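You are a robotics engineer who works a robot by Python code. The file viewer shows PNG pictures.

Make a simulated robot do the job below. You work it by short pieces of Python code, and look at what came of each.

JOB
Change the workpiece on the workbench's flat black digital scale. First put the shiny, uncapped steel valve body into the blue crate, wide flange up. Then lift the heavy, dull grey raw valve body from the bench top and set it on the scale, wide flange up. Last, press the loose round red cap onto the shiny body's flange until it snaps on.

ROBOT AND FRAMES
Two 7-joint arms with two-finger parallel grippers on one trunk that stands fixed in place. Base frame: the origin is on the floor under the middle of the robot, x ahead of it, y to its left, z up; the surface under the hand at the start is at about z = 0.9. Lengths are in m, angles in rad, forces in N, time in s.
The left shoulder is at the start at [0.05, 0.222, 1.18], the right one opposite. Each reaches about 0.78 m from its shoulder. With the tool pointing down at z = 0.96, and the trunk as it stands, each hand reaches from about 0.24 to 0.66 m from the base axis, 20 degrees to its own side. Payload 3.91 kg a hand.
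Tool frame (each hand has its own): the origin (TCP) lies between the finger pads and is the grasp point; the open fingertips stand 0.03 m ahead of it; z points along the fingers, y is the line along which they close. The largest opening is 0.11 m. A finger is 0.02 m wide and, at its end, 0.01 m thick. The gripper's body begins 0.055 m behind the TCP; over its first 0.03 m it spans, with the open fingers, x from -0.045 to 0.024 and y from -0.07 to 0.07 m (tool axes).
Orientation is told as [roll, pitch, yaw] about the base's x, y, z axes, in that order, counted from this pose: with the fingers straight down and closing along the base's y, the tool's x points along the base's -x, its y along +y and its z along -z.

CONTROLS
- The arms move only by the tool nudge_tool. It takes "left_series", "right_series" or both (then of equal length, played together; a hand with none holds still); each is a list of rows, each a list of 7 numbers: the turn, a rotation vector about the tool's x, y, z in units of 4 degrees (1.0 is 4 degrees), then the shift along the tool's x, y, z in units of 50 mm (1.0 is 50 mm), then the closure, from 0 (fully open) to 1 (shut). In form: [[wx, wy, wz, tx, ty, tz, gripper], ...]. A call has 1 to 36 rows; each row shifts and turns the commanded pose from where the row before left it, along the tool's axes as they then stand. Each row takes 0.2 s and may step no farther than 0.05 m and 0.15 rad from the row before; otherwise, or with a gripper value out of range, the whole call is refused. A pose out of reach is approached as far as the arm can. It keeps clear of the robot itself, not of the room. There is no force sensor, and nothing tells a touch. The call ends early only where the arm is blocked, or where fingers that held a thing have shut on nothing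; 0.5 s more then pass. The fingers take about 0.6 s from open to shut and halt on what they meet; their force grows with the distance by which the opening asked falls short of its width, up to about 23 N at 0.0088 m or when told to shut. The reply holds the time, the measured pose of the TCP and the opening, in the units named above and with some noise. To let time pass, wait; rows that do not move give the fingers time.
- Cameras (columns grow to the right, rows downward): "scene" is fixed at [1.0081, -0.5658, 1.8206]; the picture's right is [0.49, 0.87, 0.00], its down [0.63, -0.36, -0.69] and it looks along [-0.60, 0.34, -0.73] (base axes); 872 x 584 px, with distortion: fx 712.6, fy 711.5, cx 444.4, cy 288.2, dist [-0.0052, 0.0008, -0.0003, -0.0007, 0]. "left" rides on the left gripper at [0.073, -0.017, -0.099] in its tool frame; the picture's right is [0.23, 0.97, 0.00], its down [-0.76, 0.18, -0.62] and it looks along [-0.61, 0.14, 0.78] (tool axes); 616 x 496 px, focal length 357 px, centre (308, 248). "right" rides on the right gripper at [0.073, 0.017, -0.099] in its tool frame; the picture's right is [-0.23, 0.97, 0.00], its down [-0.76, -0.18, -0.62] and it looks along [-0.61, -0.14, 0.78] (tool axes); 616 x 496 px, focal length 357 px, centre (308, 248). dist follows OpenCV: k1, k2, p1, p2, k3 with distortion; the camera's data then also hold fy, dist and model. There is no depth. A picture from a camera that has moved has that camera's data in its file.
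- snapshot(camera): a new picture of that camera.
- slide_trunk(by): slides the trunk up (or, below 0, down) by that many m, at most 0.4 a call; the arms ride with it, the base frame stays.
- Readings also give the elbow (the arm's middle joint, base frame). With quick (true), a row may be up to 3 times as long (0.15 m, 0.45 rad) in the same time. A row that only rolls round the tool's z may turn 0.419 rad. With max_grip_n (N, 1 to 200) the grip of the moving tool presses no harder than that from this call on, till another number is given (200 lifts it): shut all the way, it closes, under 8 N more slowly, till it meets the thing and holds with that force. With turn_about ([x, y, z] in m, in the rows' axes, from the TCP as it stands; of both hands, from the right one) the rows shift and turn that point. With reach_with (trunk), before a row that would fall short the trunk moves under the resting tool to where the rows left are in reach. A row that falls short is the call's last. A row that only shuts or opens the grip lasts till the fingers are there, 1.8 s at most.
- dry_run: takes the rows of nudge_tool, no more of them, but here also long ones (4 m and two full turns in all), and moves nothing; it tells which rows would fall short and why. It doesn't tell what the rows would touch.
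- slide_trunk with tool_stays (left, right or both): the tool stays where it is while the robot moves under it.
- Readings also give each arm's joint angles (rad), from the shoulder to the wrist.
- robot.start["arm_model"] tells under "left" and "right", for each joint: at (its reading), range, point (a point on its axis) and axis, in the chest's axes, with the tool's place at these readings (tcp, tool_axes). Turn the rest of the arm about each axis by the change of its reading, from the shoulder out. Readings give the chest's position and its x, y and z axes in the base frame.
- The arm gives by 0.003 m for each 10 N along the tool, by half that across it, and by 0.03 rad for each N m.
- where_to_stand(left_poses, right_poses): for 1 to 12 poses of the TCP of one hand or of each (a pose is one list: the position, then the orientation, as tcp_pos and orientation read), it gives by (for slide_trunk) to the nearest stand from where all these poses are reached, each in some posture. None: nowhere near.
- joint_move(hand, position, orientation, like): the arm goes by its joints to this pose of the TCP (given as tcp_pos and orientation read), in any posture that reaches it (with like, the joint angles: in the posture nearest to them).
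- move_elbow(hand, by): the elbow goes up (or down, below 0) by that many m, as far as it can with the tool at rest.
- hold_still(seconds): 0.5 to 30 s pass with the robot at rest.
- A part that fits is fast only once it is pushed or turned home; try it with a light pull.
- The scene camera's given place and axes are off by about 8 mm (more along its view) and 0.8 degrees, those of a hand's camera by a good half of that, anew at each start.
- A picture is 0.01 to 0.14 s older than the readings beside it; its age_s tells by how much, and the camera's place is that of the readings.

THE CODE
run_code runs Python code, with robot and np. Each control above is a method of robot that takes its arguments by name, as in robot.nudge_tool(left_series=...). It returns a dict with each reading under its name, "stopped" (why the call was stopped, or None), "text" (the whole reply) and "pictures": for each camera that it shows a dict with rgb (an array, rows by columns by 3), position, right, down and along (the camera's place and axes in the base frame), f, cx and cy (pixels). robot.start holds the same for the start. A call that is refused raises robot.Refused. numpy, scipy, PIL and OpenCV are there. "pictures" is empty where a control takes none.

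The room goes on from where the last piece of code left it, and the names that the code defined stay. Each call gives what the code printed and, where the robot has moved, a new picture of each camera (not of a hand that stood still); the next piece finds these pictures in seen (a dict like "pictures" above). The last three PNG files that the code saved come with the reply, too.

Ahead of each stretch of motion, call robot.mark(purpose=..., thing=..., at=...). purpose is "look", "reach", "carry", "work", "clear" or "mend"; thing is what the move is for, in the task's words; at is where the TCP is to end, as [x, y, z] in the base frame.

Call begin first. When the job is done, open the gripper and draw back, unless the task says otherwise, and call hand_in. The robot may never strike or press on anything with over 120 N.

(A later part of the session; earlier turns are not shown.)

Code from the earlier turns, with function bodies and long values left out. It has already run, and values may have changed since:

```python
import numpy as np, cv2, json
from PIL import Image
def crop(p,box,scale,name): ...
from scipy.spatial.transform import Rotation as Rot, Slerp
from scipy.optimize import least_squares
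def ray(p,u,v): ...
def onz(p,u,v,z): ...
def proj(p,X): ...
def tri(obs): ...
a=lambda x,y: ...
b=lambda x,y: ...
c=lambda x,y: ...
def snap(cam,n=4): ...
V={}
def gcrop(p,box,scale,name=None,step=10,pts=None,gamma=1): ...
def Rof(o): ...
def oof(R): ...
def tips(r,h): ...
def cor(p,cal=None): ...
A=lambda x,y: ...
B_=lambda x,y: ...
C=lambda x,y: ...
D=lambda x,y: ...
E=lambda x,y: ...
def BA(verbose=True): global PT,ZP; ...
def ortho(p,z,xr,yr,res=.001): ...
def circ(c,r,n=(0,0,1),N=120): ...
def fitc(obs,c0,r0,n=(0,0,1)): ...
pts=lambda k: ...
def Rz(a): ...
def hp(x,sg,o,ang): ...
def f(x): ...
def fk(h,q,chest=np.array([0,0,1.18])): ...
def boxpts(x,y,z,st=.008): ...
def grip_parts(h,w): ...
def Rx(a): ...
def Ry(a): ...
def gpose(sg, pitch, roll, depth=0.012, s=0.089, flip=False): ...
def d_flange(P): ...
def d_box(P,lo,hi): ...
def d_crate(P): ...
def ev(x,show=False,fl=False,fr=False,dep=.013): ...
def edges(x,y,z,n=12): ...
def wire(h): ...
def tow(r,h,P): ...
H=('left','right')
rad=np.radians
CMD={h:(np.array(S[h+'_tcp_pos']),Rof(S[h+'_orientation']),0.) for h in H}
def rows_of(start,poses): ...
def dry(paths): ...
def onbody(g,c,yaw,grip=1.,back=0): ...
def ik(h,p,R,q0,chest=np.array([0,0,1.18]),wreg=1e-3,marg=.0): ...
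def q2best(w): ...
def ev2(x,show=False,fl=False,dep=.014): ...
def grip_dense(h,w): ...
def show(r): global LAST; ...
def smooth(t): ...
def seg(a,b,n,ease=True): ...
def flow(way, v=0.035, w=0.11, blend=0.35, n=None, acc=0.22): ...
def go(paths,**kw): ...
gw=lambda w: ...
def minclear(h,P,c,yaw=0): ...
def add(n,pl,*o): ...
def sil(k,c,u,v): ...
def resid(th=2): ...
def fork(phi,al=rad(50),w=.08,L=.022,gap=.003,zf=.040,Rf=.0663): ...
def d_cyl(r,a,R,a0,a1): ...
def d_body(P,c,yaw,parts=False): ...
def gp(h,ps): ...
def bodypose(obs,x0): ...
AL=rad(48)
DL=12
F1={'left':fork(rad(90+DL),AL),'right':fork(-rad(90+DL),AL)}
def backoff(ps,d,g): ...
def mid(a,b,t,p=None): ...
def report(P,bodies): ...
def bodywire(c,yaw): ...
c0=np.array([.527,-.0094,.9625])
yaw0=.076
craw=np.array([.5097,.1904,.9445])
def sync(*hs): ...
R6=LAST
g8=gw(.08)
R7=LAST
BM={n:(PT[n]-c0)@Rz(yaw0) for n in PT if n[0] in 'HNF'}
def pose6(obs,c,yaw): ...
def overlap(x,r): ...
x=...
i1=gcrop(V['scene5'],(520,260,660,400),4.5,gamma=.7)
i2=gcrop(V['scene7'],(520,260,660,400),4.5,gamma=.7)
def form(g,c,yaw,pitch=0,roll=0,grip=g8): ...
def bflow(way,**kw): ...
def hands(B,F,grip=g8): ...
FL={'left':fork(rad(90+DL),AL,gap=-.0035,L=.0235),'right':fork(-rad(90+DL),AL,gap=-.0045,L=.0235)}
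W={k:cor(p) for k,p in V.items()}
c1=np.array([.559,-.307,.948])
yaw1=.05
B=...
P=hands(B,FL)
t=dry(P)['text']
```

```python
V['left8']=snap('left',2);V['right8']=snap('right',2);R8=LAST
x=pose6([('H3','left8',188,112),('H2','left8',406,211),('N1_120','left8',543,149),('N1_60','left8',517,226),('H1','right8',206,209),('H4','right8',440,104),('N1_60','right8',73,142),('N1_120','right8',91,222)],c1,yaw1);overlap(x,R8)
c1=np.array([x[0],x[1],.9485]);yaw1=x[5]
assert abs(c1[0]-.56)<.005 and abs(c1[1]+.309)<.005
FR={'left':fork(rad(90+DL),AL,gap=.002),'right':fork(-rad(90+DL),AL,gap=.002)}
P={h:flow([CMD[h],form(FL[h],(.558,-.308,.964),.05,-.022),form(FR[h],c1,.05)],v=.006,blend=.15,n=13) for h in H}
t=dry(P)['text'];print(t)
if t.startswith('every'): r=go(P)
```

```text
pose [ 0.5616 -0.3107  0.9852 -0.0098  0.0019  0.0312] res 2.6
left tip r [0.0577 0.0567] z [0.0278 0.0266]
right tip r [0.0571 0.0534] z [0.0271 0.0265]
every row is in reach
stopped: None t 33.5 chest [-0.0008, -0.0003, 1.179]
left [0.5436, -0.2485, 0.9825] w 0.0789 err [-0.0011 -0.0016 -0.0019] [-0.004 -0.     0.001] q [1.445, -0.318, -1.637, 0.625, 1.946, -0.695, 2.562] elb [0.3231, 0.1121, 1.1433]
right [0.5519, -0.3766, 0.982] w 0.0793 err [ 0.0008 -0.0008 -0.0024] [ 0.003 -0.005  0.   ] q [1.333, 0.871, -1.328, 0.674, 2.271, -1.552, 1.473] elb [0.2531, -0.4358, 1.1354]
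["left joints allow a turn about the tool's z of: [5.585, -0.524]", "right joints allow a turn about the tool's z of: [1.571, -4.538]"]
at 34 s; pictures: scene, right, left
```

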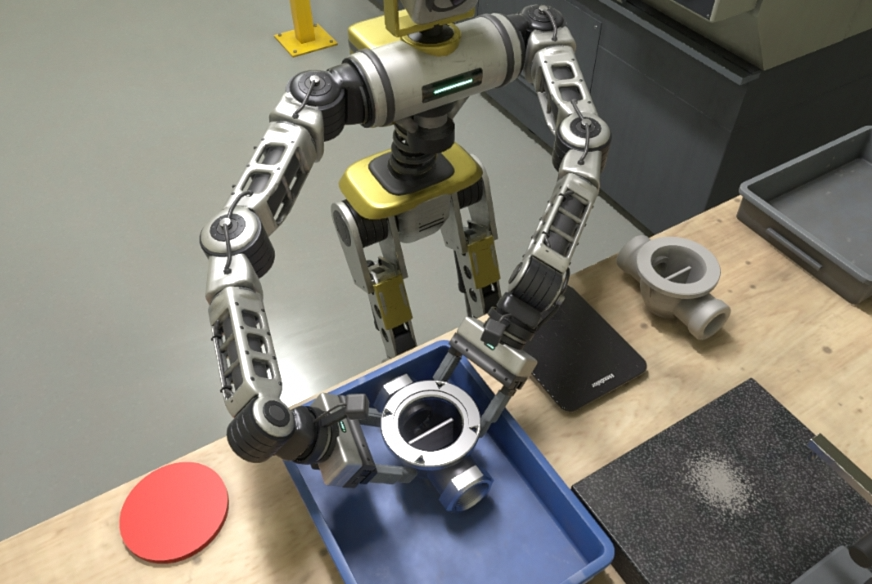

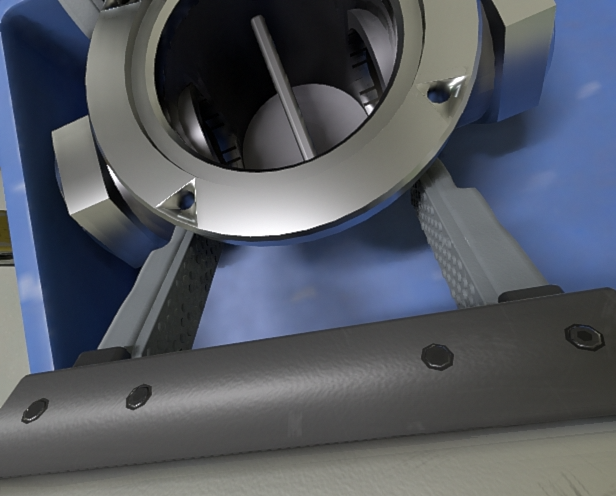

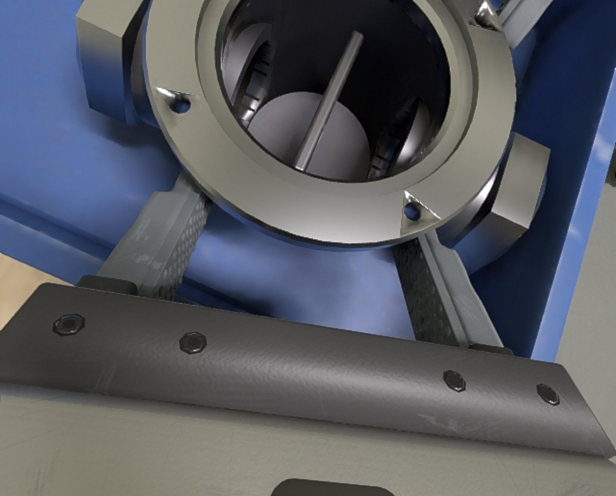

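```python
V['left9']=snap('left',3);V['right9']=snap('right',3);V['scene9']=snap('scene',3);R9=LAST
x=pose6([('H3','left9',180,104),('H2','left9',412,211),('N1_120','left9',550,149),('N1_60','left9',528,229),('H1','right9',186,199),('H4','right9',439,93),('N1_60','right9',51,132),('N1_120','right9',69,213)],c1,yaw1);overlap(x,R9)
cS=np.r_[x[:2],.9485];yawS=x[5]
yawr=.012
F2={'left':fork(rad(90+DL),AL,Rf=.067),'right':fork(-rad(90+DL),AL,Rf=.067)}
def lifted(ps,d): return (ps[0]+np.array(d),ps[1],ps[2])
OUT={h:backoff(CMD[h],.036,g8) for h in H}
PRE={h:onbody(F2[h],craw+[0,0,.004],yawr,g8,.045) for h in H}
UP={'left':mid(OUT['left'],PRE['left'],.3,OUT['left'][0]+[-.005,.035,.04]),'right':mid(OUT['right'],PRE['right'],.3,OUT['right'][0]+[-.005,-.005,.055])}
HI={'left':lifted(PRE['left'],[0,0,.045]),'right':lifted(PRE['right'],[0,-.035,.03])}
WAY={h:[CMD[h],OUT[h],UP[h]] for h in H}
P1={h:flow(WAY[h],n=7) for h in H}
report(P1,[(cS,yawS)])
Pall={h:flow(WAY[h]+[HI[h],PRE[h]],n=26) for h in H}
report(Pall,[(cS,yawS),(craw,yawr)])
```

```text
pose [ 0.562  -0.3107  0.95   -0.0012  0.0034  0.0361] res 2.3
left tip r [0.0526 0.0552] z [0.0206 0.0204]
right tip r [0.0549 0.0556] z [0.0196 0.0202]
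left body [2, 1, 8, 20, 34, 48, 53]
left crate 0.011864010826487867 minz 0.9604660311382932
right body [1, 1, 6, 16, 27, 39, 43]
right crate 0.03316992977978324 minz 0.9605482874452171
gg 0.059381902767943306
7 every row is in reach
left body [1, 1, 1, 12, 31, 56, 80, 106, 134, 162, 191, 220, 250, 279, 309, 339, 369, 398, 428, 458, 487, 505, 506, 506, 505, 505]
left body [211, 209, 207, 206, 208, 206, 187, 164, 140, 119, 99, 79, 67, 66, 55, 37, 32, 33, 34, 34, 36, 39, 30, 22, 17, 16]
left crate 0.011871112247421843 minz 0.9586734092597692
right body [1, 1, 1, 8, 23, 38, 35, 33, 32, 31, 30, 37, 55, 62, 71, 89, 109, 129, 152, 177, 197, 210, 212, 213, 214, 214]
right body [465, 470, 480, 489, 492, 492, 465, 436, 406, 377, 348, 318, 289, 260, 232, 203, 175, 147, 120, 94, 71, 52, 36, 25, 18, 16]
right crate 0.033128041775228545 minz 0.9586529423539449
gg 0.05537544976403192
26 every row is in reach
at 34 s; pictures: scene
```

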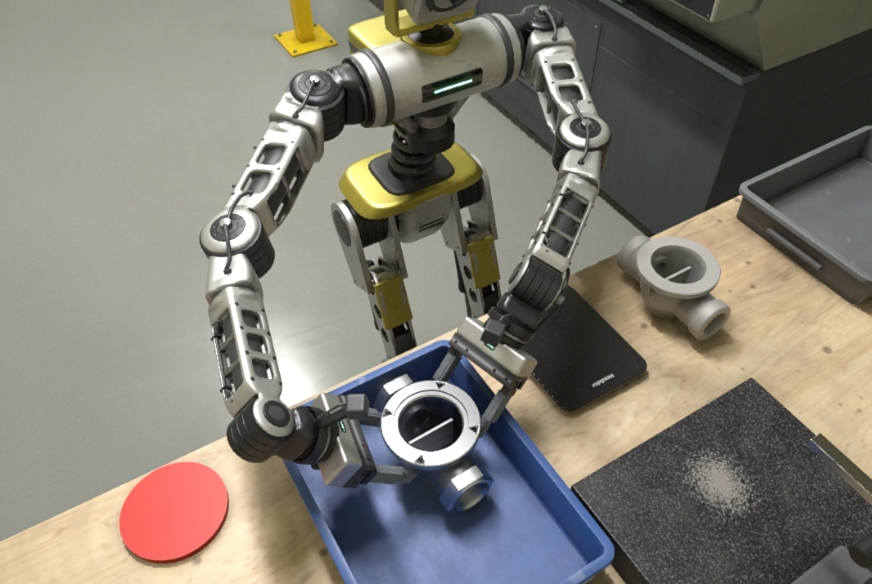

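```python
robot.mark(purpose='clear',thing='shiny steel valve body',at=UP['right'][0].tolist())
r=go(P1)
if r['stopped'] is None:
    P={h:flow([CMD[h],HI[h],PRE[h]],n=19) for h in H}
    report(P,[(craw,yawr)])
    robot.mark(purpose='reach',thing='raw valve body',at=PRE['right'][0].tolist())
    r=go(P)
```

```text
stopped: None t 35.7 chest [0.0003, 0.0007, 1.1797]
left [0.5322, -0.1869, 1.0475] w 0.0789 err [-0.0006 -0.0008 -0.001 ] [-0.001  0.     0.003] q [1.607, -0.019, -1.651, 1.073, 1.906, -0.709, 2.782] elb [0.3469, 0.2001, 1.1895]
right [0.5418, -0.4071, 1.0615] w 0.0793 err [-0.0001  0.0001 -0.002 ] [0.007 0.002 0.004] q [1.522, 0.902, -1.384, 0.609, 2.276, -1.712, 1.531] elb [0.2507, -0.4465, 1.1746]
["left joints allow a turn about the tool's z of: [5.76, -0.524]", "right joints allow a turn about the tool's z of: [1.396, -4.538]"]
left body [208, 199, 185, 163, 135, 111, 88, 69, 66, 53, 34, 33, 33, 34, 35, 37, 26, 18, 16]
left crate 0.0450889294723098 minz 0.9862771713190103
right body [493, 480, 460, 431, 397, 363, 329, 295, 262, 228, 195, 163, 131, 100, 71, 48, 30, 20, 16]
right crate 0.05135734298847394 minz 0.9862771713190103
gg 0.12000764262796765
19 every row is in reach
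stopped: None t 40.0 chest [0.0003, 0.0007, 1.1793]
left [0.485, 0.2886, 1.0112] w 0.0789 err [-0.0025 -0.0003 -0.0026] [-0.003 -0.001 -0.   ] q [1.407, 1.201, -1.485, 1.497, 2.309, -1.14, 1.878] elb [0.1746, 0.4934, 1.1604]
right [0.4901, 0.0912, 1.0126] w 0.0793 err [ 0.0002 -0.0002 -0.0012] [-0.001 -0.001  0.003] q [1.538, 0.351, -1.658, 1.539, 1.768, -0.656, 2.836] elb [0.3362, -0.3039, 1.1686]
["left joints allow a turn about the tool's z of: [5.061, -1.222]", "right joints allow a turn about the tool's z of: [0.175, -5.76]"]
at 40 s; pictures: scene, right, left
```

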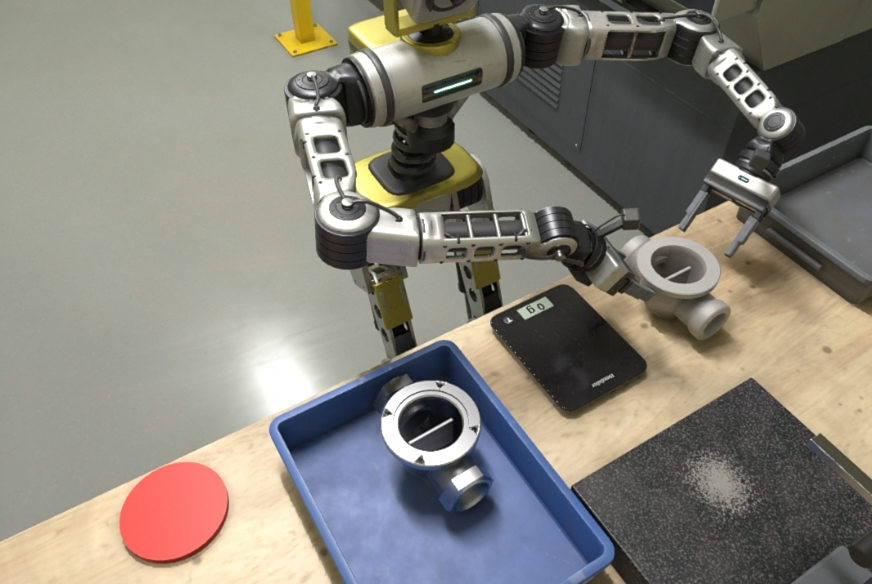

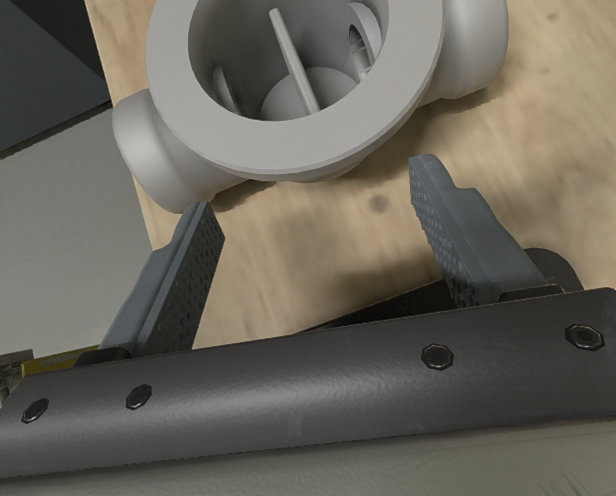

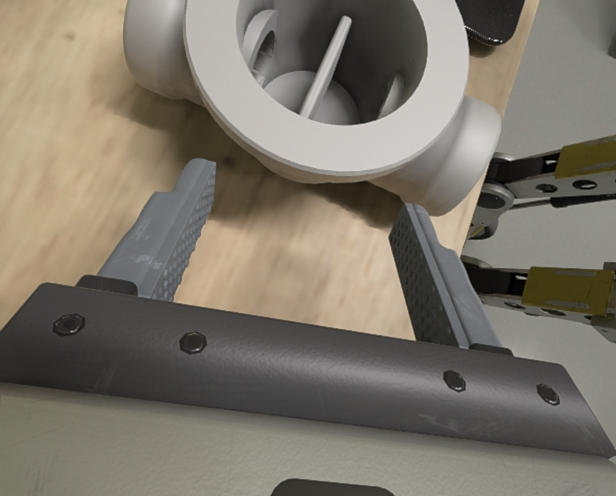

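```python
V['left10']=snap('left',3);V['right10']=snap('right',3);V['scene10']=snap('scene',4);R10=LAST
from scipy.ndimage import map_coordinates, gaussian_filter
def edgefit(views,c,r,rng=6,it=3,sel=None,chan=None,sign=0,fixr=False,fixz=False):
    x=np.r_[c,r]
    for _ in range(it):
        ob=[]
        for k in views:
            p=cor(V[k]);im=V[k]['rgb'].astype(float);g=gaussian_filter(im.mean(2) if chan is None else chan(im),.7)
            X=circ(x[:3],x[3],N=120);uv=proj(p,X);uo=proj(p,circ(x[:3],x[3]+.001,N=120));T=np.roll(uv,-1,0)-np.roll(uv,1,0)
            for i in range(120):
                n=np.array([T[i,1],-T[i,0]]);n/=np.linalg.norm(n);n*=np.sign(n@(uo[i]-uv[i]))
                if not(rng<uv[i,0]<g.shape[1]-rng and rng<uv[i,1]<g.shape[0]-rng) or (sel and not sel(k,X[i],uv[i])): continue
                s=np.arange(-rng,rng+.01,.25);v=map_coordinates(g,[uv[i,1]+s*n[1],uv[i,0]+s*n[0]],order=3 if False else 1);d=np.gradient(gaussian_filter(v,2))*4
                d=np.abs(d) if sign==0 else sign*d;j=d.argmax()
                if d[j]>4: ob.append((k,i,n,uv[i]+s[j]*n))
        Wc={k:cor(V[k]) for k in views}
        def f(y):
            U={k:proj(Wc[k],circ(y[:3],y[3],N=120)) for k in views}
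            return np.r_[[(U[k][i]-q)@n for k,i,n,q in ob],(y[3]-r)*1e6*fixr,(y[2]-c[2])*1e6*fixz]
        s=least_squares(f,x,loss='soft_l1',x_scale=.001,f_scale=.7);x=s.x;rng=max(2.5,rng*.6)
    print(views,x,len(ob),'med',np.median(np.abs(s.fun)).round(2));return x
xb=edgefit(['left10','right10'],craw+[0,0,.051],.0435,10)
P=np.vstack([circ(xb[:3],xb[3],N=48),circ(xb[:3],.066,N=48),circ(xb[:3]-[0,0,.011],.0675,N=48)]+[circ(np.r_[xb[:2],.9445]+Rz(yawr)@[s,0,0],.0355,(1,0,0),24) for s in(-.096,.096)])
gcrop(V['left10'],(110,0,520,240),3,'a.png',20,pts=proj(cor(V['left10']),P))
gcrop(V['right10'],(100,0,520,240),3,'b.png',20,pts=proj(cor(V['right10']),P))
w1=onz(cor(V['left10']),346,17,.97);w2=onz(cor(V['right10']),275,10,.97);print(w1,w2,np.arctan2(w1[0]-w2[0],w2[1]-w1[1]))
print('raw',[sil('left4',xb,*p) for p in((478,278),(477.5,291),(502,268),(501,225))])
```

```text
['left10', 'right10'] [0.5098 0.1892 0.997  0.0437] 142 med 1.08
[0.51  0.153 0.97 ] [0.5126 0.2251 0.97  ] -0.03657486596633851
raw [(0.0669, 0.9844), (0.0673, 0.9945), (0.0504, 0.9759), (0.0508, 0.9421)]
at 40 s; pictures: a.png, b.png
```

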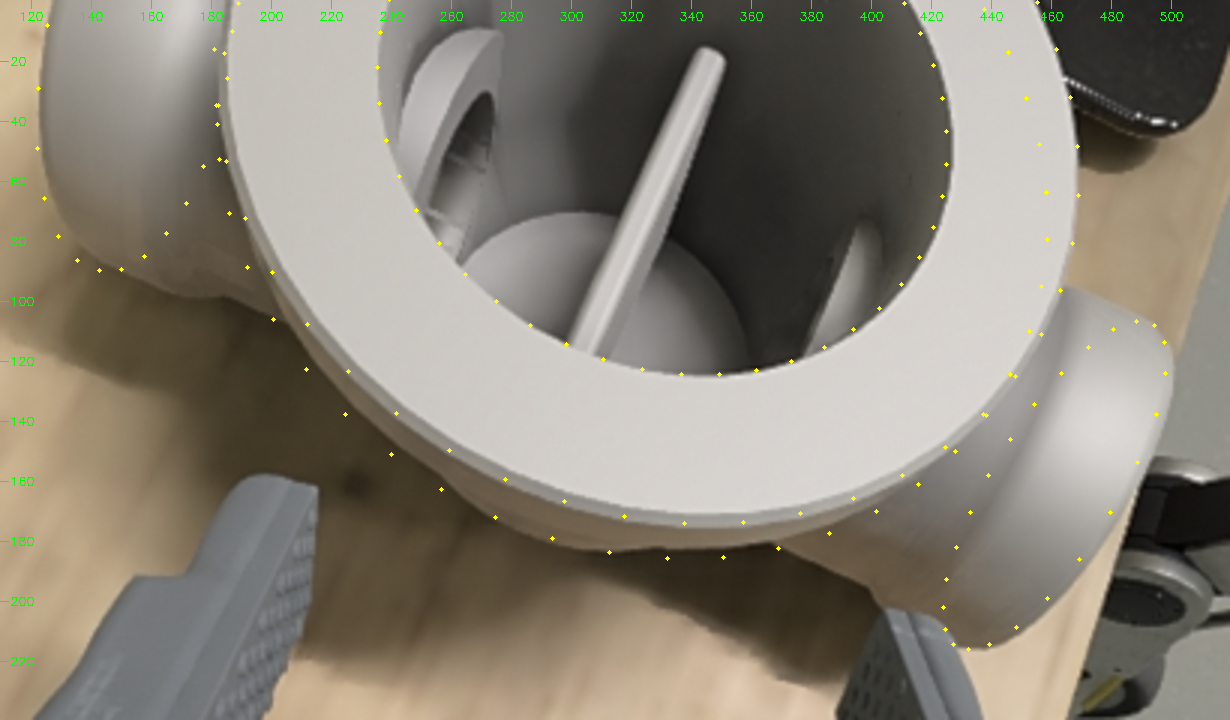

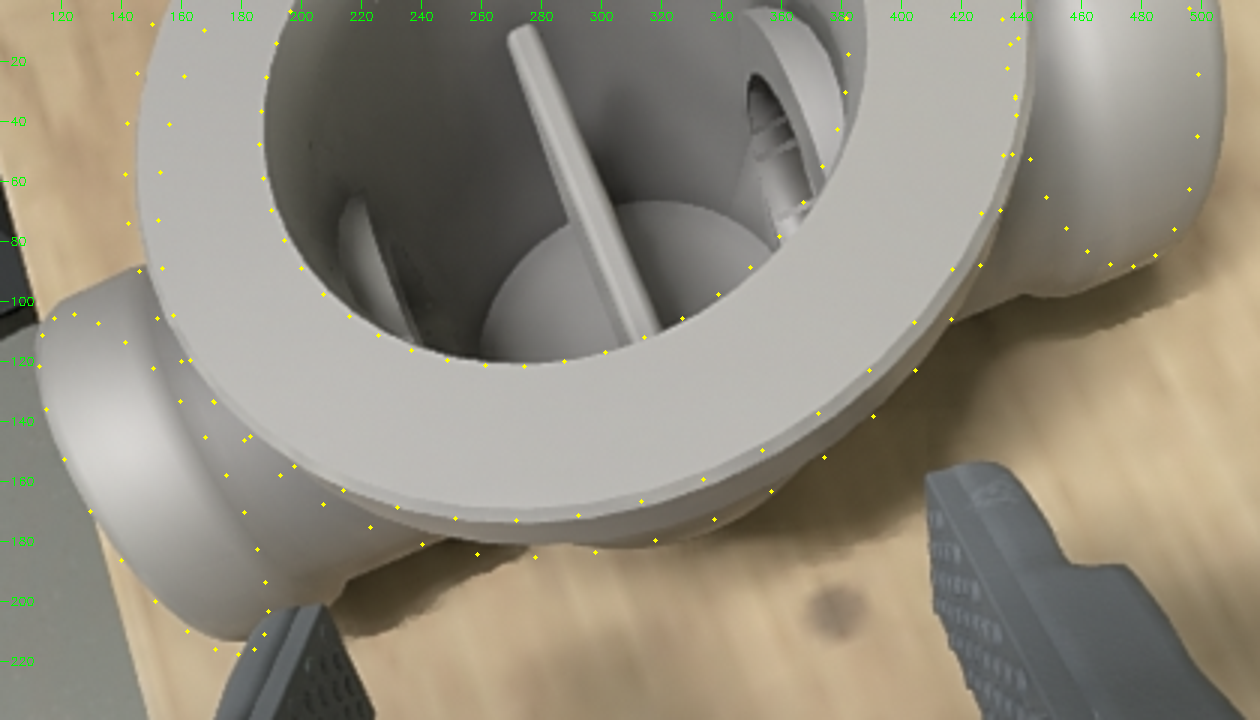

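```python
craw=np.array([.5103,.1892,.9445]);yawr=0.
def shift(h,d): CMD[h]=(CMD[h][0]+np.array(d),CMD[h][1],CMD[h][2])
shift('left',(-.0015,-.0005,-.002));shift('right',(0,-.0004,-.0015))
P={h:flow([CMD[h],onbody(F1[h],craw,yawr,g8,.029),onbody(F1[h],craw,yawr,g8)],n=8) for h in H}
robot.mark(purpose='reach',thing='raw valve body',at=P['right'][-1][0].tolist())
r=go(P)
V['left11']=snap('left',2);V['right11']=snap('right',2);R11=LAST
xb=edgefit(['left11','right11'],craw+[0,0,.052],.044,10)
FL={'left':fork(rad(90+DL),AL,gap=-.0035,L=.024),'right':fork(-rad(90+DL),AL,gap=-.0035,L=.024)}
c2=np.array([.512,-.0185,.9625])
ok=r['stopped'] is None and all(np.linalg.norm(np.array(r[h+'_tcp_pos'])-CMD[h][0])<.003 for h in H) and np.linalg.norm(xb[:2]-craw[:2])<.003
if ok:
    P={h:flow([CMD[h],form(FL[h],craw,yawr),form(FL[h],craw+[-.001,0,.028],yawr,-.02)],n=10) for h in H}
    robot.mark(purpose='carry',thing='raw valve body',at=form(FL['right'],c2,0)[0].tolist())
    r=go(P)
```

```text
stopped: None t 41.9 chest [-0.0007, -0.0002, 1.1814]
left [0.4989, 0.2567, 0.9793] w 0.0789 err [ 0.0025  0.0023 -0.0004] [-0.003 -0.002  0.004] q [1.363, 1.114, -1.531, 1.487, 2.297, -1.033, 1.868] elb [0.1959, 0.4793, 1.151]
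right [0.4969, 0.1236, 0.9791] w 0.0793 err [ 0.0005 -0.0004 -0.0006] [-0.003 -0.001 -0.002] q [1.475, 0.229, -1.684, 1.408, 1.719, -0.606, 2.847] elb [0.3413, -0.2696, 1.15]
["left joints allow a turn about the tool's z of: [5.061, -1.222]", "right joints allow a turn about the tool's z of: [0.175, -5.76]"]
['left11', 'right11'] [0.5107 0.1895 0.9965 0.0442] 144 med 0.89
at 42 s; pictures: scene, right, left
```

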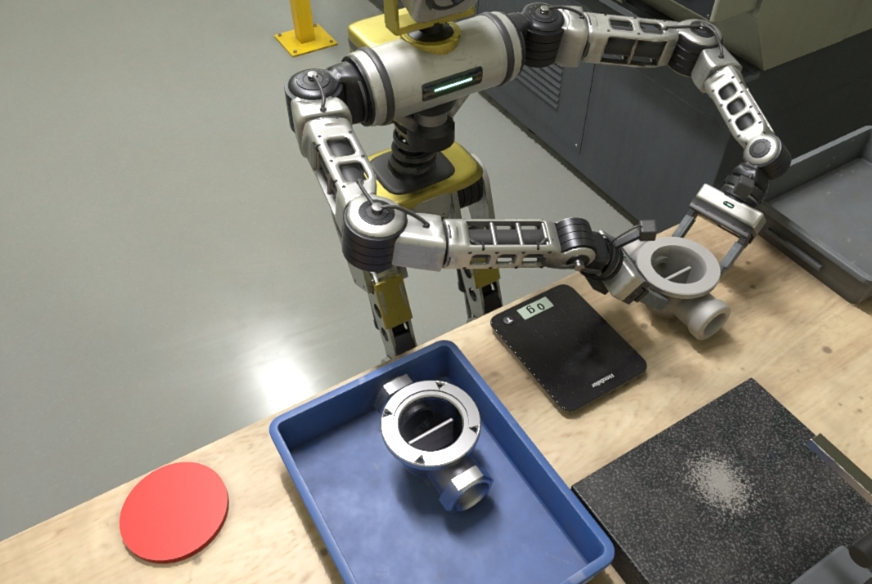

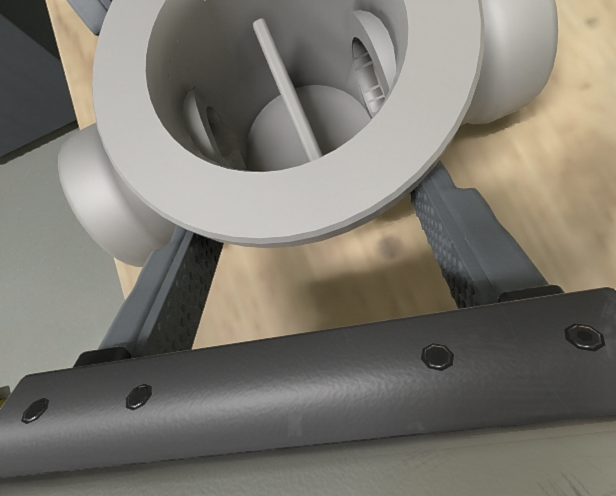

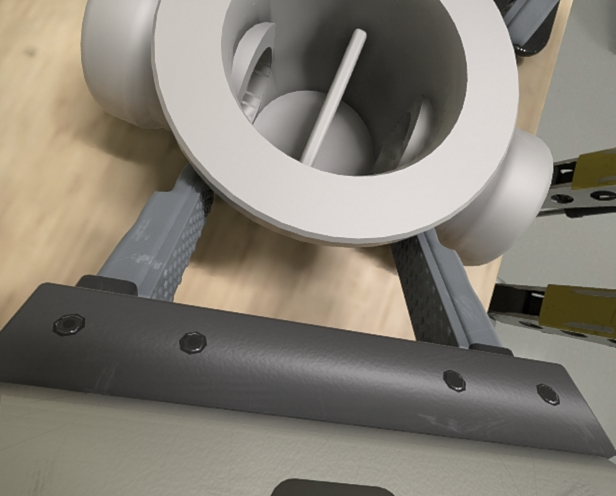

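```python
shift('left',(.0015,.0015,0));craw=np.array([.5105,.1894,.9445])
P={h:flow([CMD[h],form(FL[h],craw,yawr),form(FL[h],craw+[-.001,0,.028],yawr,-.02)],n=10) for h in H}
robot.mark(purpose='carry',thing='raw valve body',at=form(FL['right'],c2,0)[0].tolist())
r=go(P)
V['left12']=snap('left',2);V['right12']=snap('right',2);R12=LAST
xb=edgefit(['left12','right12'],craw+[0.001,0,.062],.044,14)
overlap(np.r_[xb[:3]-[0,0,.052],0,0,0],R12)
```

```text
stopped: None t 44.1 chest [0.0043, 0.0008, 1.1808]
left [0.4956, 0.2548, 0.9982] w 0.0802 err [-0.0005  0.0059 -0.0127] [0.011 0.036 0.012] q [1.408, 1.133, -1.522, 1.536, 2.258, -1.056, 1.96] elb [0.1942, 0.4824, 1.1591]
right [0.4993, 0.1273, 0.9957] w 0.0812 err [ 0.0032 -0.0026 -0.0152] [-0.03   0.022  0.002] q [1.513, 0.22, -1.67, 1.414, 1.716, -0.656, 2.878] elb [0.3445, -0.2672, 1.164]
["left joints allow a turn about the tool's z of: [5.061, -1.047]", "right joints allow a turn about the tool's z of: [0.175, -5.76]"]
['left12', 'right12'] [0.5115 0.189  1.008  0.0439] 154 med 1.41
left tip r [0.0556 0.0573] z [0.0292 0.0303]
right tip r [0.0531 0.0543] z [0.0266 0.027 ]
at 44 s; pictures: scene, right, left
```

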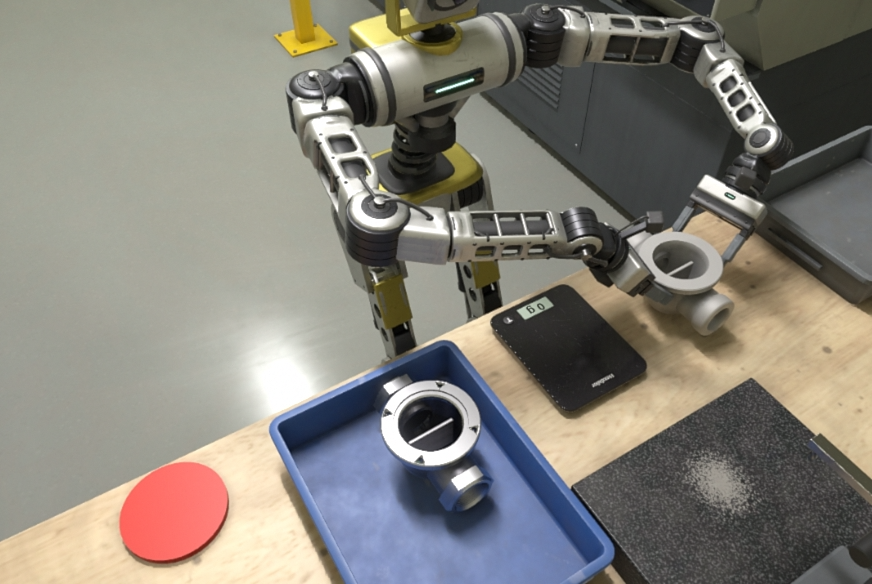

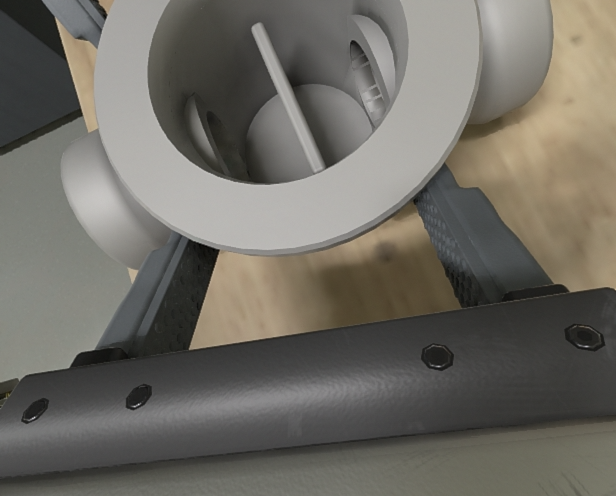

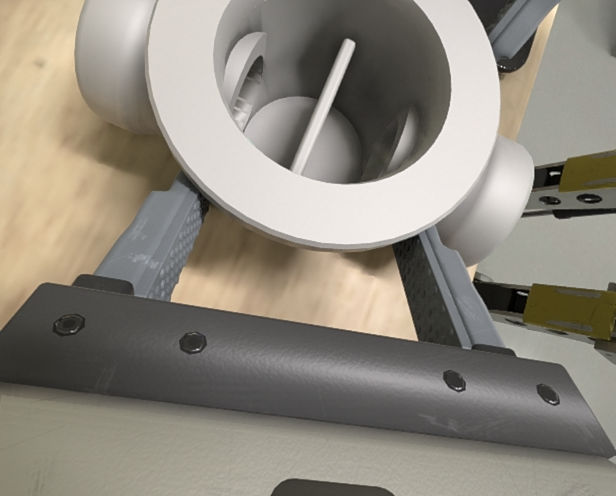

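```python
c2=np.array([.514,-.019,.9625])
B=bflow([(craw+[-.001,0,.028],0,-.02,0),((.51,.165,1.005),0,-.022,0),((.512,-.005,1.005),0,-.022,0),((.512,-.019,.988),0,-.022,0)],v=.013)
P=hands(B,FL);t=dry(P)['text'];print(len(B),t)
q=np.array(LAST['right_joint angles']);m=0
for ps in P['right']:
    q,e=ik('right',ps[0],ps[1],q);m=max(m,q[6])
print(m)
if t.startswith('every') and m<2.97:
    r=go(P)
    V['left13']=snap('left',2);V['right13']=snap('right',2);R13=LAST
    xb=edgefit(['left13','right13'],c2+[0,0,.061],.044,14)
    overlap(np.r_[xb[:3]-[0,0,.052],0,0,0],R13)
```

```text
23 every row is in reach
2.891465101091667
stopped: None t 49.0 chest [0.0028, -0.0006, 1.1807]
left [0.4991, 0.0453, 1.0119] w 0.0809 err [ 0.0006  0.0048 -0.0145] [0.023 0.032 0.004] q [1.548, 0.719, -1.656, 1.674, 1.972, -0.749, 2.536] elb [0.2842, 0.4066, 1.1749]
right [0.5006, -0.0837, 1.0117] w 0.082 err [ 0.0021 -0.0052 -0.0147] [-0.021  0.027 -0.011] q [1.459, 0.819, -1.541, 1.691, 1.957, -0.829, 2.471] elb [0.2673, -0.4289, 1.1557]
["left joints allow a turn about the tool's z of: [5.585, -1.047]", "right joints allow a turn about the tool's z of: [1.047, -5.411]"]
['left13', 'right13'] [ 0.5152 -0.02    1.023   0.044 ] 158 med 0.99
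left tip r [0.0551 0.058 ] z [0.0279 0.0283]
right tip r [0.0558 0.0553] z [0.028 0.028]
at 49 s; pictures: scene, right, left
```

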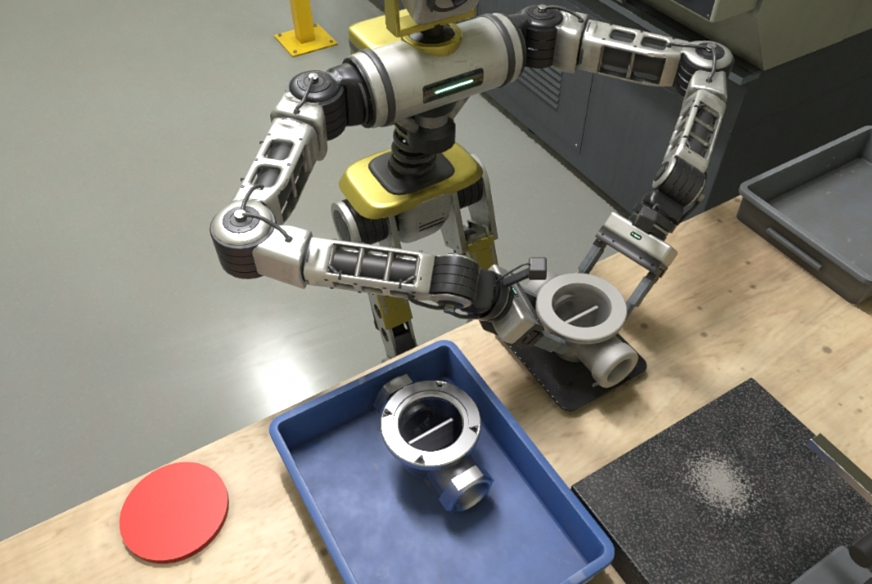

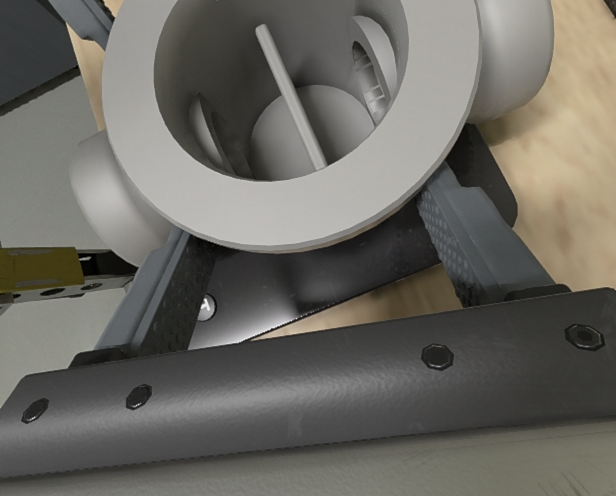

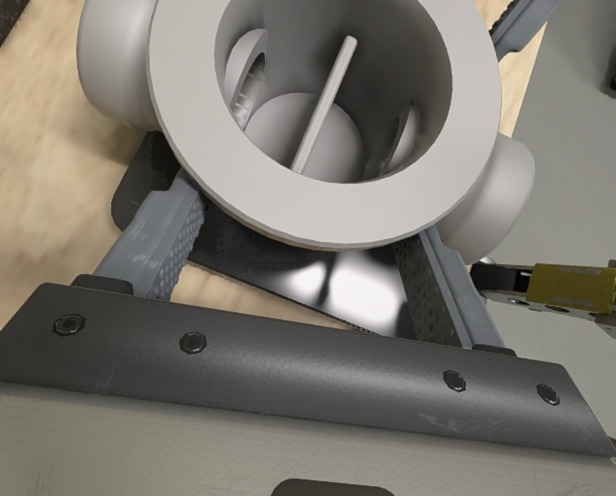

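```python
c2=np.array([.515,-.0198,.9625])
P={h:flow([CMD[h],form(FL[h],(.512,-.019,.978),0,-.022),form(FR[h],c2,0)],v=.006,blend=.15,n=9) for h in H}
r=go(P)
V['left14']=snap('left',2);V['right14']=snap('right',2);R14=LAST
xb=edgefit(['left14','right14'],c2+[0,0,.052],.044,14)
overlap(np.r_[xb[:3]-[0,0,.052],0,0,0],R14)
red=lambda im:im[...,0]-im[...,1]
W={k:cor(p) for k,p in V.items()}
print('cap',fitc([D(40,405),D(256,360),D(175,284),D(125,482),E(27,240),E(304,320),E(110,165),E(220,392)],[.455,-.645,.912],.07))
print('bench edge',[onz(W['scene0'],*D(x,y)[1:],.9003) for x,y in((0,349),(300,212))],onz(W['right0'],20,140.5,.9003),onz(W['right10'],112,105,.9003),onz(W['left10'],513,90,.9003))
gcrop(V['right0'],(0,100,140,250),7,'a.png',pts=proj(W['right0'],np.vstack([circ([.4515,-.6475,.9003],.07,N=60),circ([.4515,-.6475,.909],.07,N=60),[[.373,y,.9003] for y in np.arange(-.75,-.5,.01)]])))
gcrop(V['scene0'],(100,440,250,580),7,'b.png',pts=proj(W['scene0'],np.vstack([circ([.4515,-.6475,.9003],.07,N=60),circ([.4515,-.6475,.909],.07,N=60),[[.373,y,.9003] for y in np.arange(-.75,-.5,.01)]])))
```

```text
stopped: None t 51.3 chest [0.001, 0.0007, 1.1808]
left [0.501, 0.0444, 0.9988] w 0.0787 err [-0.0003 -0.0003  0.0004] [-0.006 -0.001 -0.002] q [1.487, 0.71, -1.637, 1.642, 1.984, -0.719, 2.473] elb [0.2865, 0.3999, 1.159]
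right [0.501, -0.0824, 0.9987] w 0.0792 err [-0.0003  0.0019  0.0003] [ 0.002  0.004 -0.   ] q [1.405, 0.808, -1.525, 1.658, 1.981, -0.812, 2.403] elb [0.2669, -0.4241, 1.144]
["left joints allow a turn about the tool's z of: [5.585, -1.047]", "right joints allow a turn about the tool's z of: [1.047, -5.411]"]
['left14', 'right14'] [ 0.5158 -0.0193  1.0151  0.0433] 155 med 2.47
left tip r [0.0531 0.0551] z [0.0238 0.0238]
right tip r [0.055 0.053] z [0.0237 0.0234]
cap (array([ 0.4504, -0.647 ,  0.9101,  0.0708]), np.float64(1.3901301920216653))
bench edge [array([ 0.371 , -0.7287,  0.9003]), array([ 0.3736, -0.5118,  0.9003])] [ 0.3701 -0.6657  0.9003] [0.3717 0.2792 0.9003] [0.3686 0.078  0.9003]
at 51 s; pictures: scene, right, left, a.png, b.png
```

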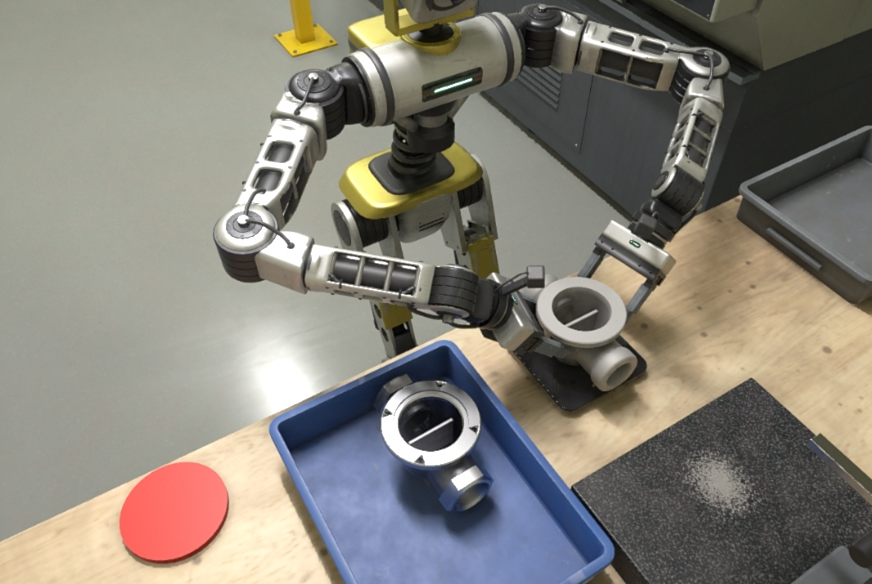

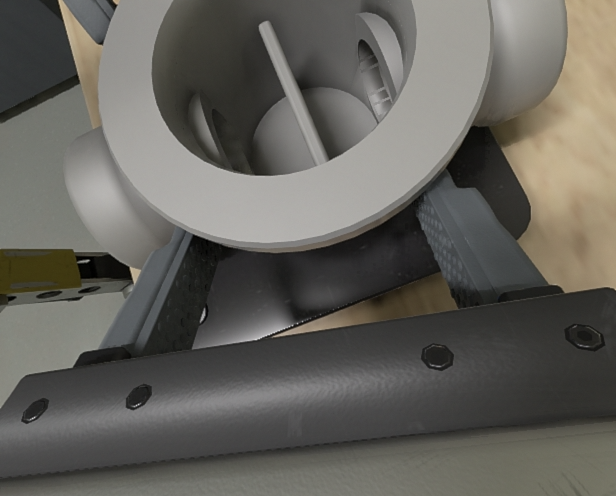

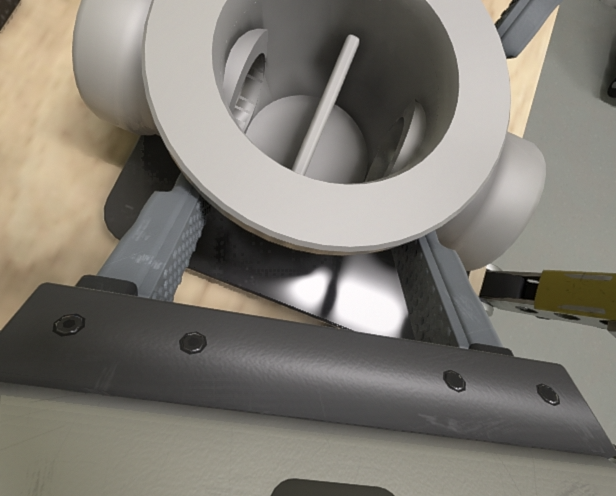

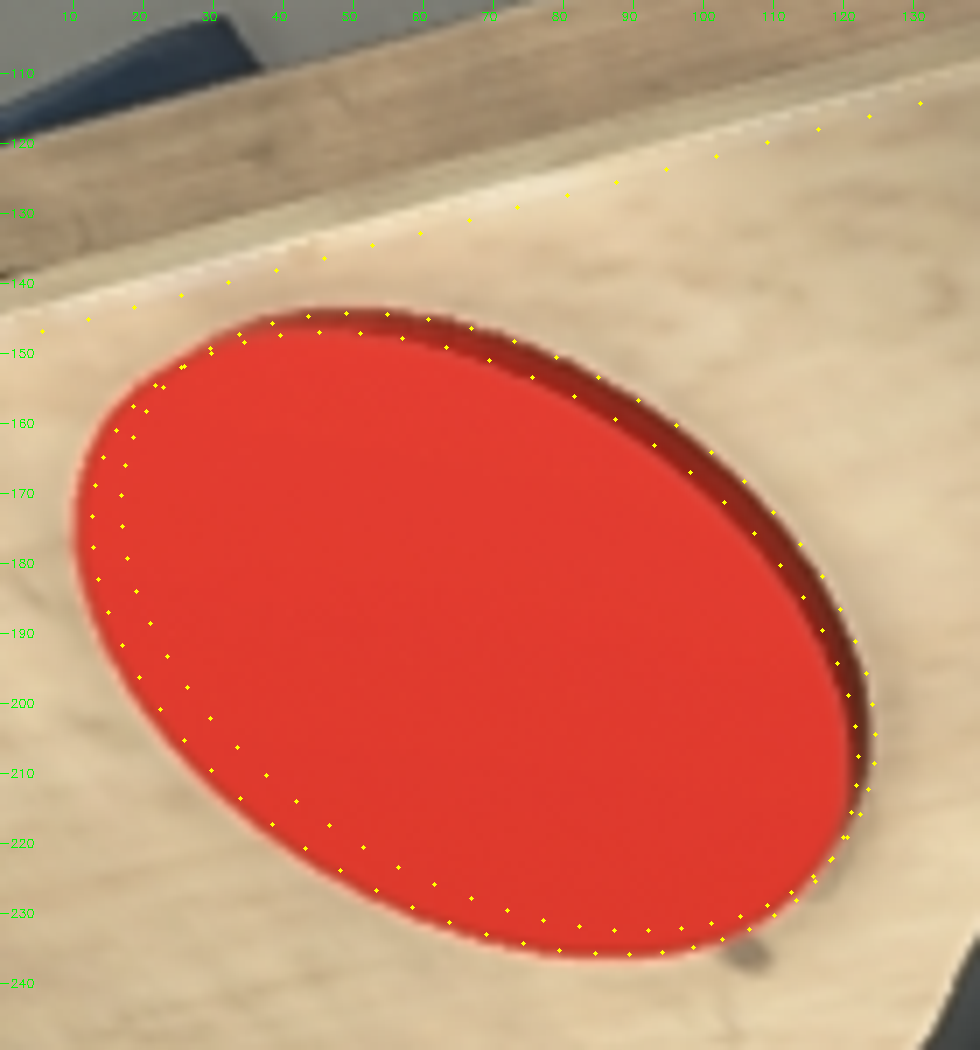

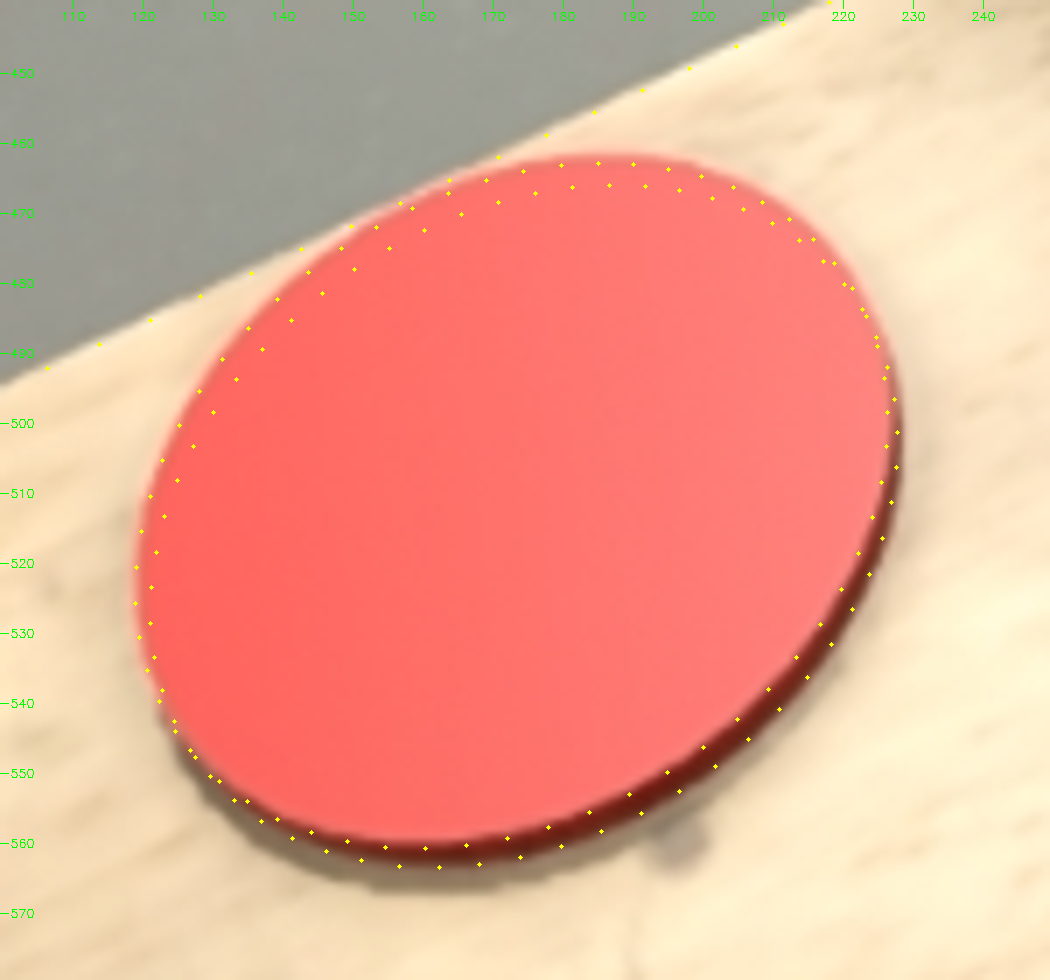

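```python
cR=np.array([.5158,-.0193,.9625])
def Rside(yaw,tilt):
    # fingers point along yaw, tilt from straight down; closing axis in that vertical plane, camera on the left
    f=np.array([np.cos(yaw),np.sin(yaw),0]);up=np.array([0,0,1.])
    z=np.sin(tilt)*f-np.cos(tilt)*up;y=np.cos(tilt)*f+np.sin(tilt)*up
    return np.c_[np.cross(y,z),y,z]
def at(pt,R,loc,g): return (np.array(pt)-R@np.array(loc),R,g)
cap=np.array([.4504,-.6475,.9003]);YP=rad(-20);fd=np.array([np.cos(YP),np.sin(YP),0]);up=np.array([0,0,1.])
RP=Rside(YP,rad(32));CORN=(0,-.01,.029)
p_pre=at(cap+.085*fd+.045*up,RP,CORN,1.);p_dn=at(cap+.085*fd+.0015*up,RP,CORN,1.);p_end=at(cap+(.075-.048)*fd+.0015*up,RP,CORN,1.)
cap2=cap-.048*fd;RH=Rside(YP,rad(90));TIP=(0,0,.029)
p_pp=at(cap2-.095*fd+.0045*up,RH,TIP,gw(.035));p_p=at(cap2-.057*fd+.0045*up,RH,TIP,gw(.035))
fl=np.array([.562,-.3107,1.0]);RT=Rside(0,rad(82))
p_pl=at(fl+[-.056,0,.018],RT,TIP,1.)
p_press=at(fl+[0,0,.0],Rside(0,rad(5)),TIP,1.)
OUT={h:backoff(CMD[h],.038,g8) for h in H}
UPr=lifted(OUT['right'],[-.01,-.03,.06])
seq=[OUT['right'],UPr,mid(UPr,p_pre,.8,[.5,-.6,1.06]),p_pre,p_dn,p_end,lifted(p_end,[0,0,.03]),mid(p_end,p_pp,.8,p_pp[0]+.04*up),p_pp,p_p,lifted(p_p,[0,0,.13]),lifted(p_pl,[0,0,.04]),p_pl,backoff(p_pl,.04,1.),lifted(p_press,[0,0,.05]),p_press]
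print(dry({'right':seq})['text'])
q=np.array(LAST['right_joint angles'])
for ps in seq:
    q,e=ik('right',ps[0],ps[1],q);print(ps[0].round(3),q.round(2),round(e,4))
```

```text
right hand would fall short: row 15, 16 (row 15: joint 2, 5 at its end (1 is at the shoulder); short by 0.104 m and 1.047 rad; another posture of the arm reaches the last pose; with reach_with the robot looks for a place from which the rows are in reach)
[ 0.495 -0.112  1.024] [ 1.44  0.9  -1.49  1.69  2.03 -0.88  2.38] 0.0
[ 0.485 -0.142  1.084] [ 1.54  0.98 -1.43  1.73  2.1  -1.02  2.4 ] 0.0
[ 0.5  -0.6   1.06] [ 1.66  1.31 -1.51  1.04  1.66 -1.26  1.6 ] 0.0
[ 0.524 -0.674  0.975] [ 1.44  1.16 -1.53  0.68  1.7  -0.92  1.4 ] 0.0
[ 0.524 -0.674  0.932] [ 1.32  1.12 -1.52  0.61  1.77 -0.84  1.34] 0.0
[ 0.469 -0.654  0.932] [ 1.3   1.41 -1.56  1.1   1.63 -0.76  1.61] 0.0
[ 0.469 -0.654  0.962] [ 1.36  1.43 -1.53  1.13  1.59 -0.85  1.62] 0.0
[ 0.289 -0.589  0.945] [ 1.76  2.27 -2.34  1.93  1.66  0.35  1.16] 0.0
[ 0.289 -0.589  0.905] [ 2.2   2.48 -2.57  1.72  0.9   0.42  1.62] 0.0
[ 0.324 -0.602  0.905] [ 2.38  2.49 -2.57  1.64  0.66  0.31  1.79] 0.0
[ 0.324 -0.602  1.035] [ 2.21  2.46 -2.2   1.96  0.75 -0.02  1.88] 0.0
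[ 0.477 -0.311  1.062] [ 2.35  1.69 -2.57  2.37  0.01 -0.69  3.  ] 0.0453
[ 0.477 -0.311  1.022] [ 2.28  1.73 -2.57  2.35 -0.05 -0.62  3.  ] 0.0642
[ 0.438 -0.311  1.028] [ 2.23  1.85 -2.57  2.45 -0.16 -0.66  3.  ] 0.0442
[ 0.559 -0.311  1.079] [ 1.87  0.75 -1.79  1.18  1.74 -1.56  1.99] 0.0
[ 0.559 -0.311  1.029] [ 1.79  0.77 -1.81  1.23  1.71 -1.46  2.01] 0.0
at 51 s; pictures: scene
```

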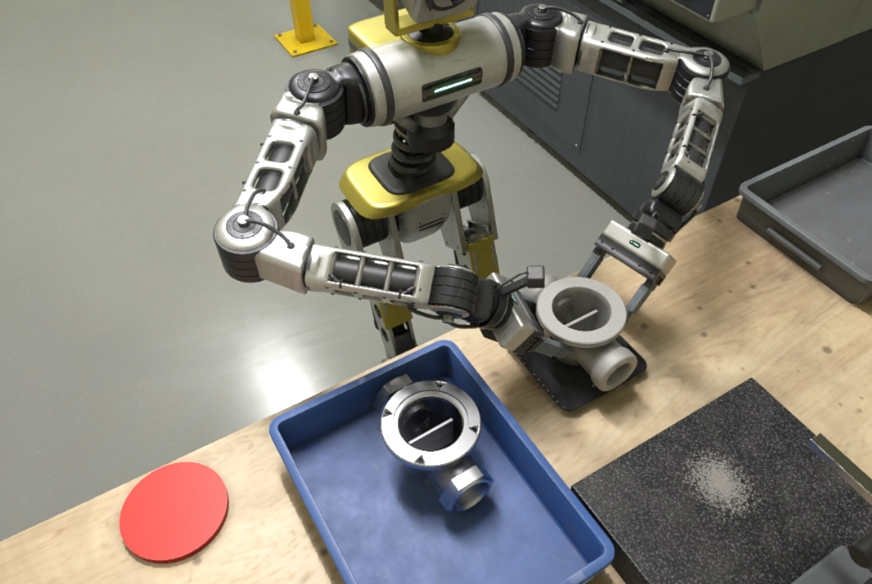

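```python
def plan(ypush,ypinch,yplace,tpress=10,verbose=False):
    fd=np.array([np.cos(ypush),np.sin(ypush),0]);RP=Rside(ypush,rad(32));d=.046/fd[0]
    p_pre=at(cap+.085*fd+.045*up,RP,CORN,1.);p_dn=at(cap+.085*fd+.0015*up,RP,CORN,1.);p_end=at(cap+(.075-d)*fd+.0015*up,RP,CORN,1.)
    cap2=cap-d*fd;RH=Rside(ypinch,rad(90));f2=RH[:,2]
    p_pp=at(cap2-.09*f2+.0045*up,RH,TIP,gw(.035));p_p=at(cap2-.057*f2+.0045*up,RH,TIP,gw(.035))
    f3=np.array([np.cos(yplace),np.sin(yplace),0]);p_pl=at(fl-.056*f3+.018*up,Rside(yplace,rad(82)),TIP,1.)
    p_press=at(fl,Rside(yplace,rad(tpress)),TIP,1.)
    seq=[OUT['right'],UPr,mid(UPr,p_pre,.8,[.5,-.6,1.06]),p_pre,p_dn,p_end,lifted(p_end,[0,0,.03]),mid(p_end,p_pp,.8,p_pp[0]+.04*up),p_pp,p_p,lifted(p_p,[0,0,.13]),lifted(p_pl,[0,0,.04]),p_pl,backoff(p_pl,.03,1.),lifted(p_press,[0,0,.05]),p_press]
    print(np.degrees([ypush,ypinch,yplace]),tpress,dry({'right':seq})['text'])
    return seq
for a_ in((-20,-35,0),(-25,-45,0),(-25,-45,20),(-25,-45,-20),(-20,-20,25),(-20,-35,30)): plan(*rad(a_))
```

```text
[-20. -35.   0.] 10 right hand would fall short: row 9, 10, 11, 12, 13, 14, 15 (row 9: joint 2, 7 at its end (1 is at the shoulder); short by 0.034 m and 0.175 rad; another posture of the arm reaches the last pose; with reach_with the robot looks for a place from which the rows are in reach)
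[-25. -45.   0.] 10 every row is in reach
[-25. -45.  20.] 10 every row is in reach
[-25. -45. -20.] 10 every row is in reach
[-20. -20.  25.] 10 right hand would fall short: row 15 (row 15: the arm can't take that pose from this posture; short by 0.106 m and 1.1 rad; another posture of the arm reaches the last pose; with reach_with the robot looks for a place from which the rows are in reach)
[-20. -35.  30.] 10 right hand would fall short: row 9, 10, 11, 15, 16 (row 9: joint 2, 7 at its end (1 is at the shoulder); short by 0.034 m and 0.175 rad; another posture of the arm reaches the last pose; with reach_with the robot looks for a place from which the rows are in reach)
at 51 s; pictures: scene
```

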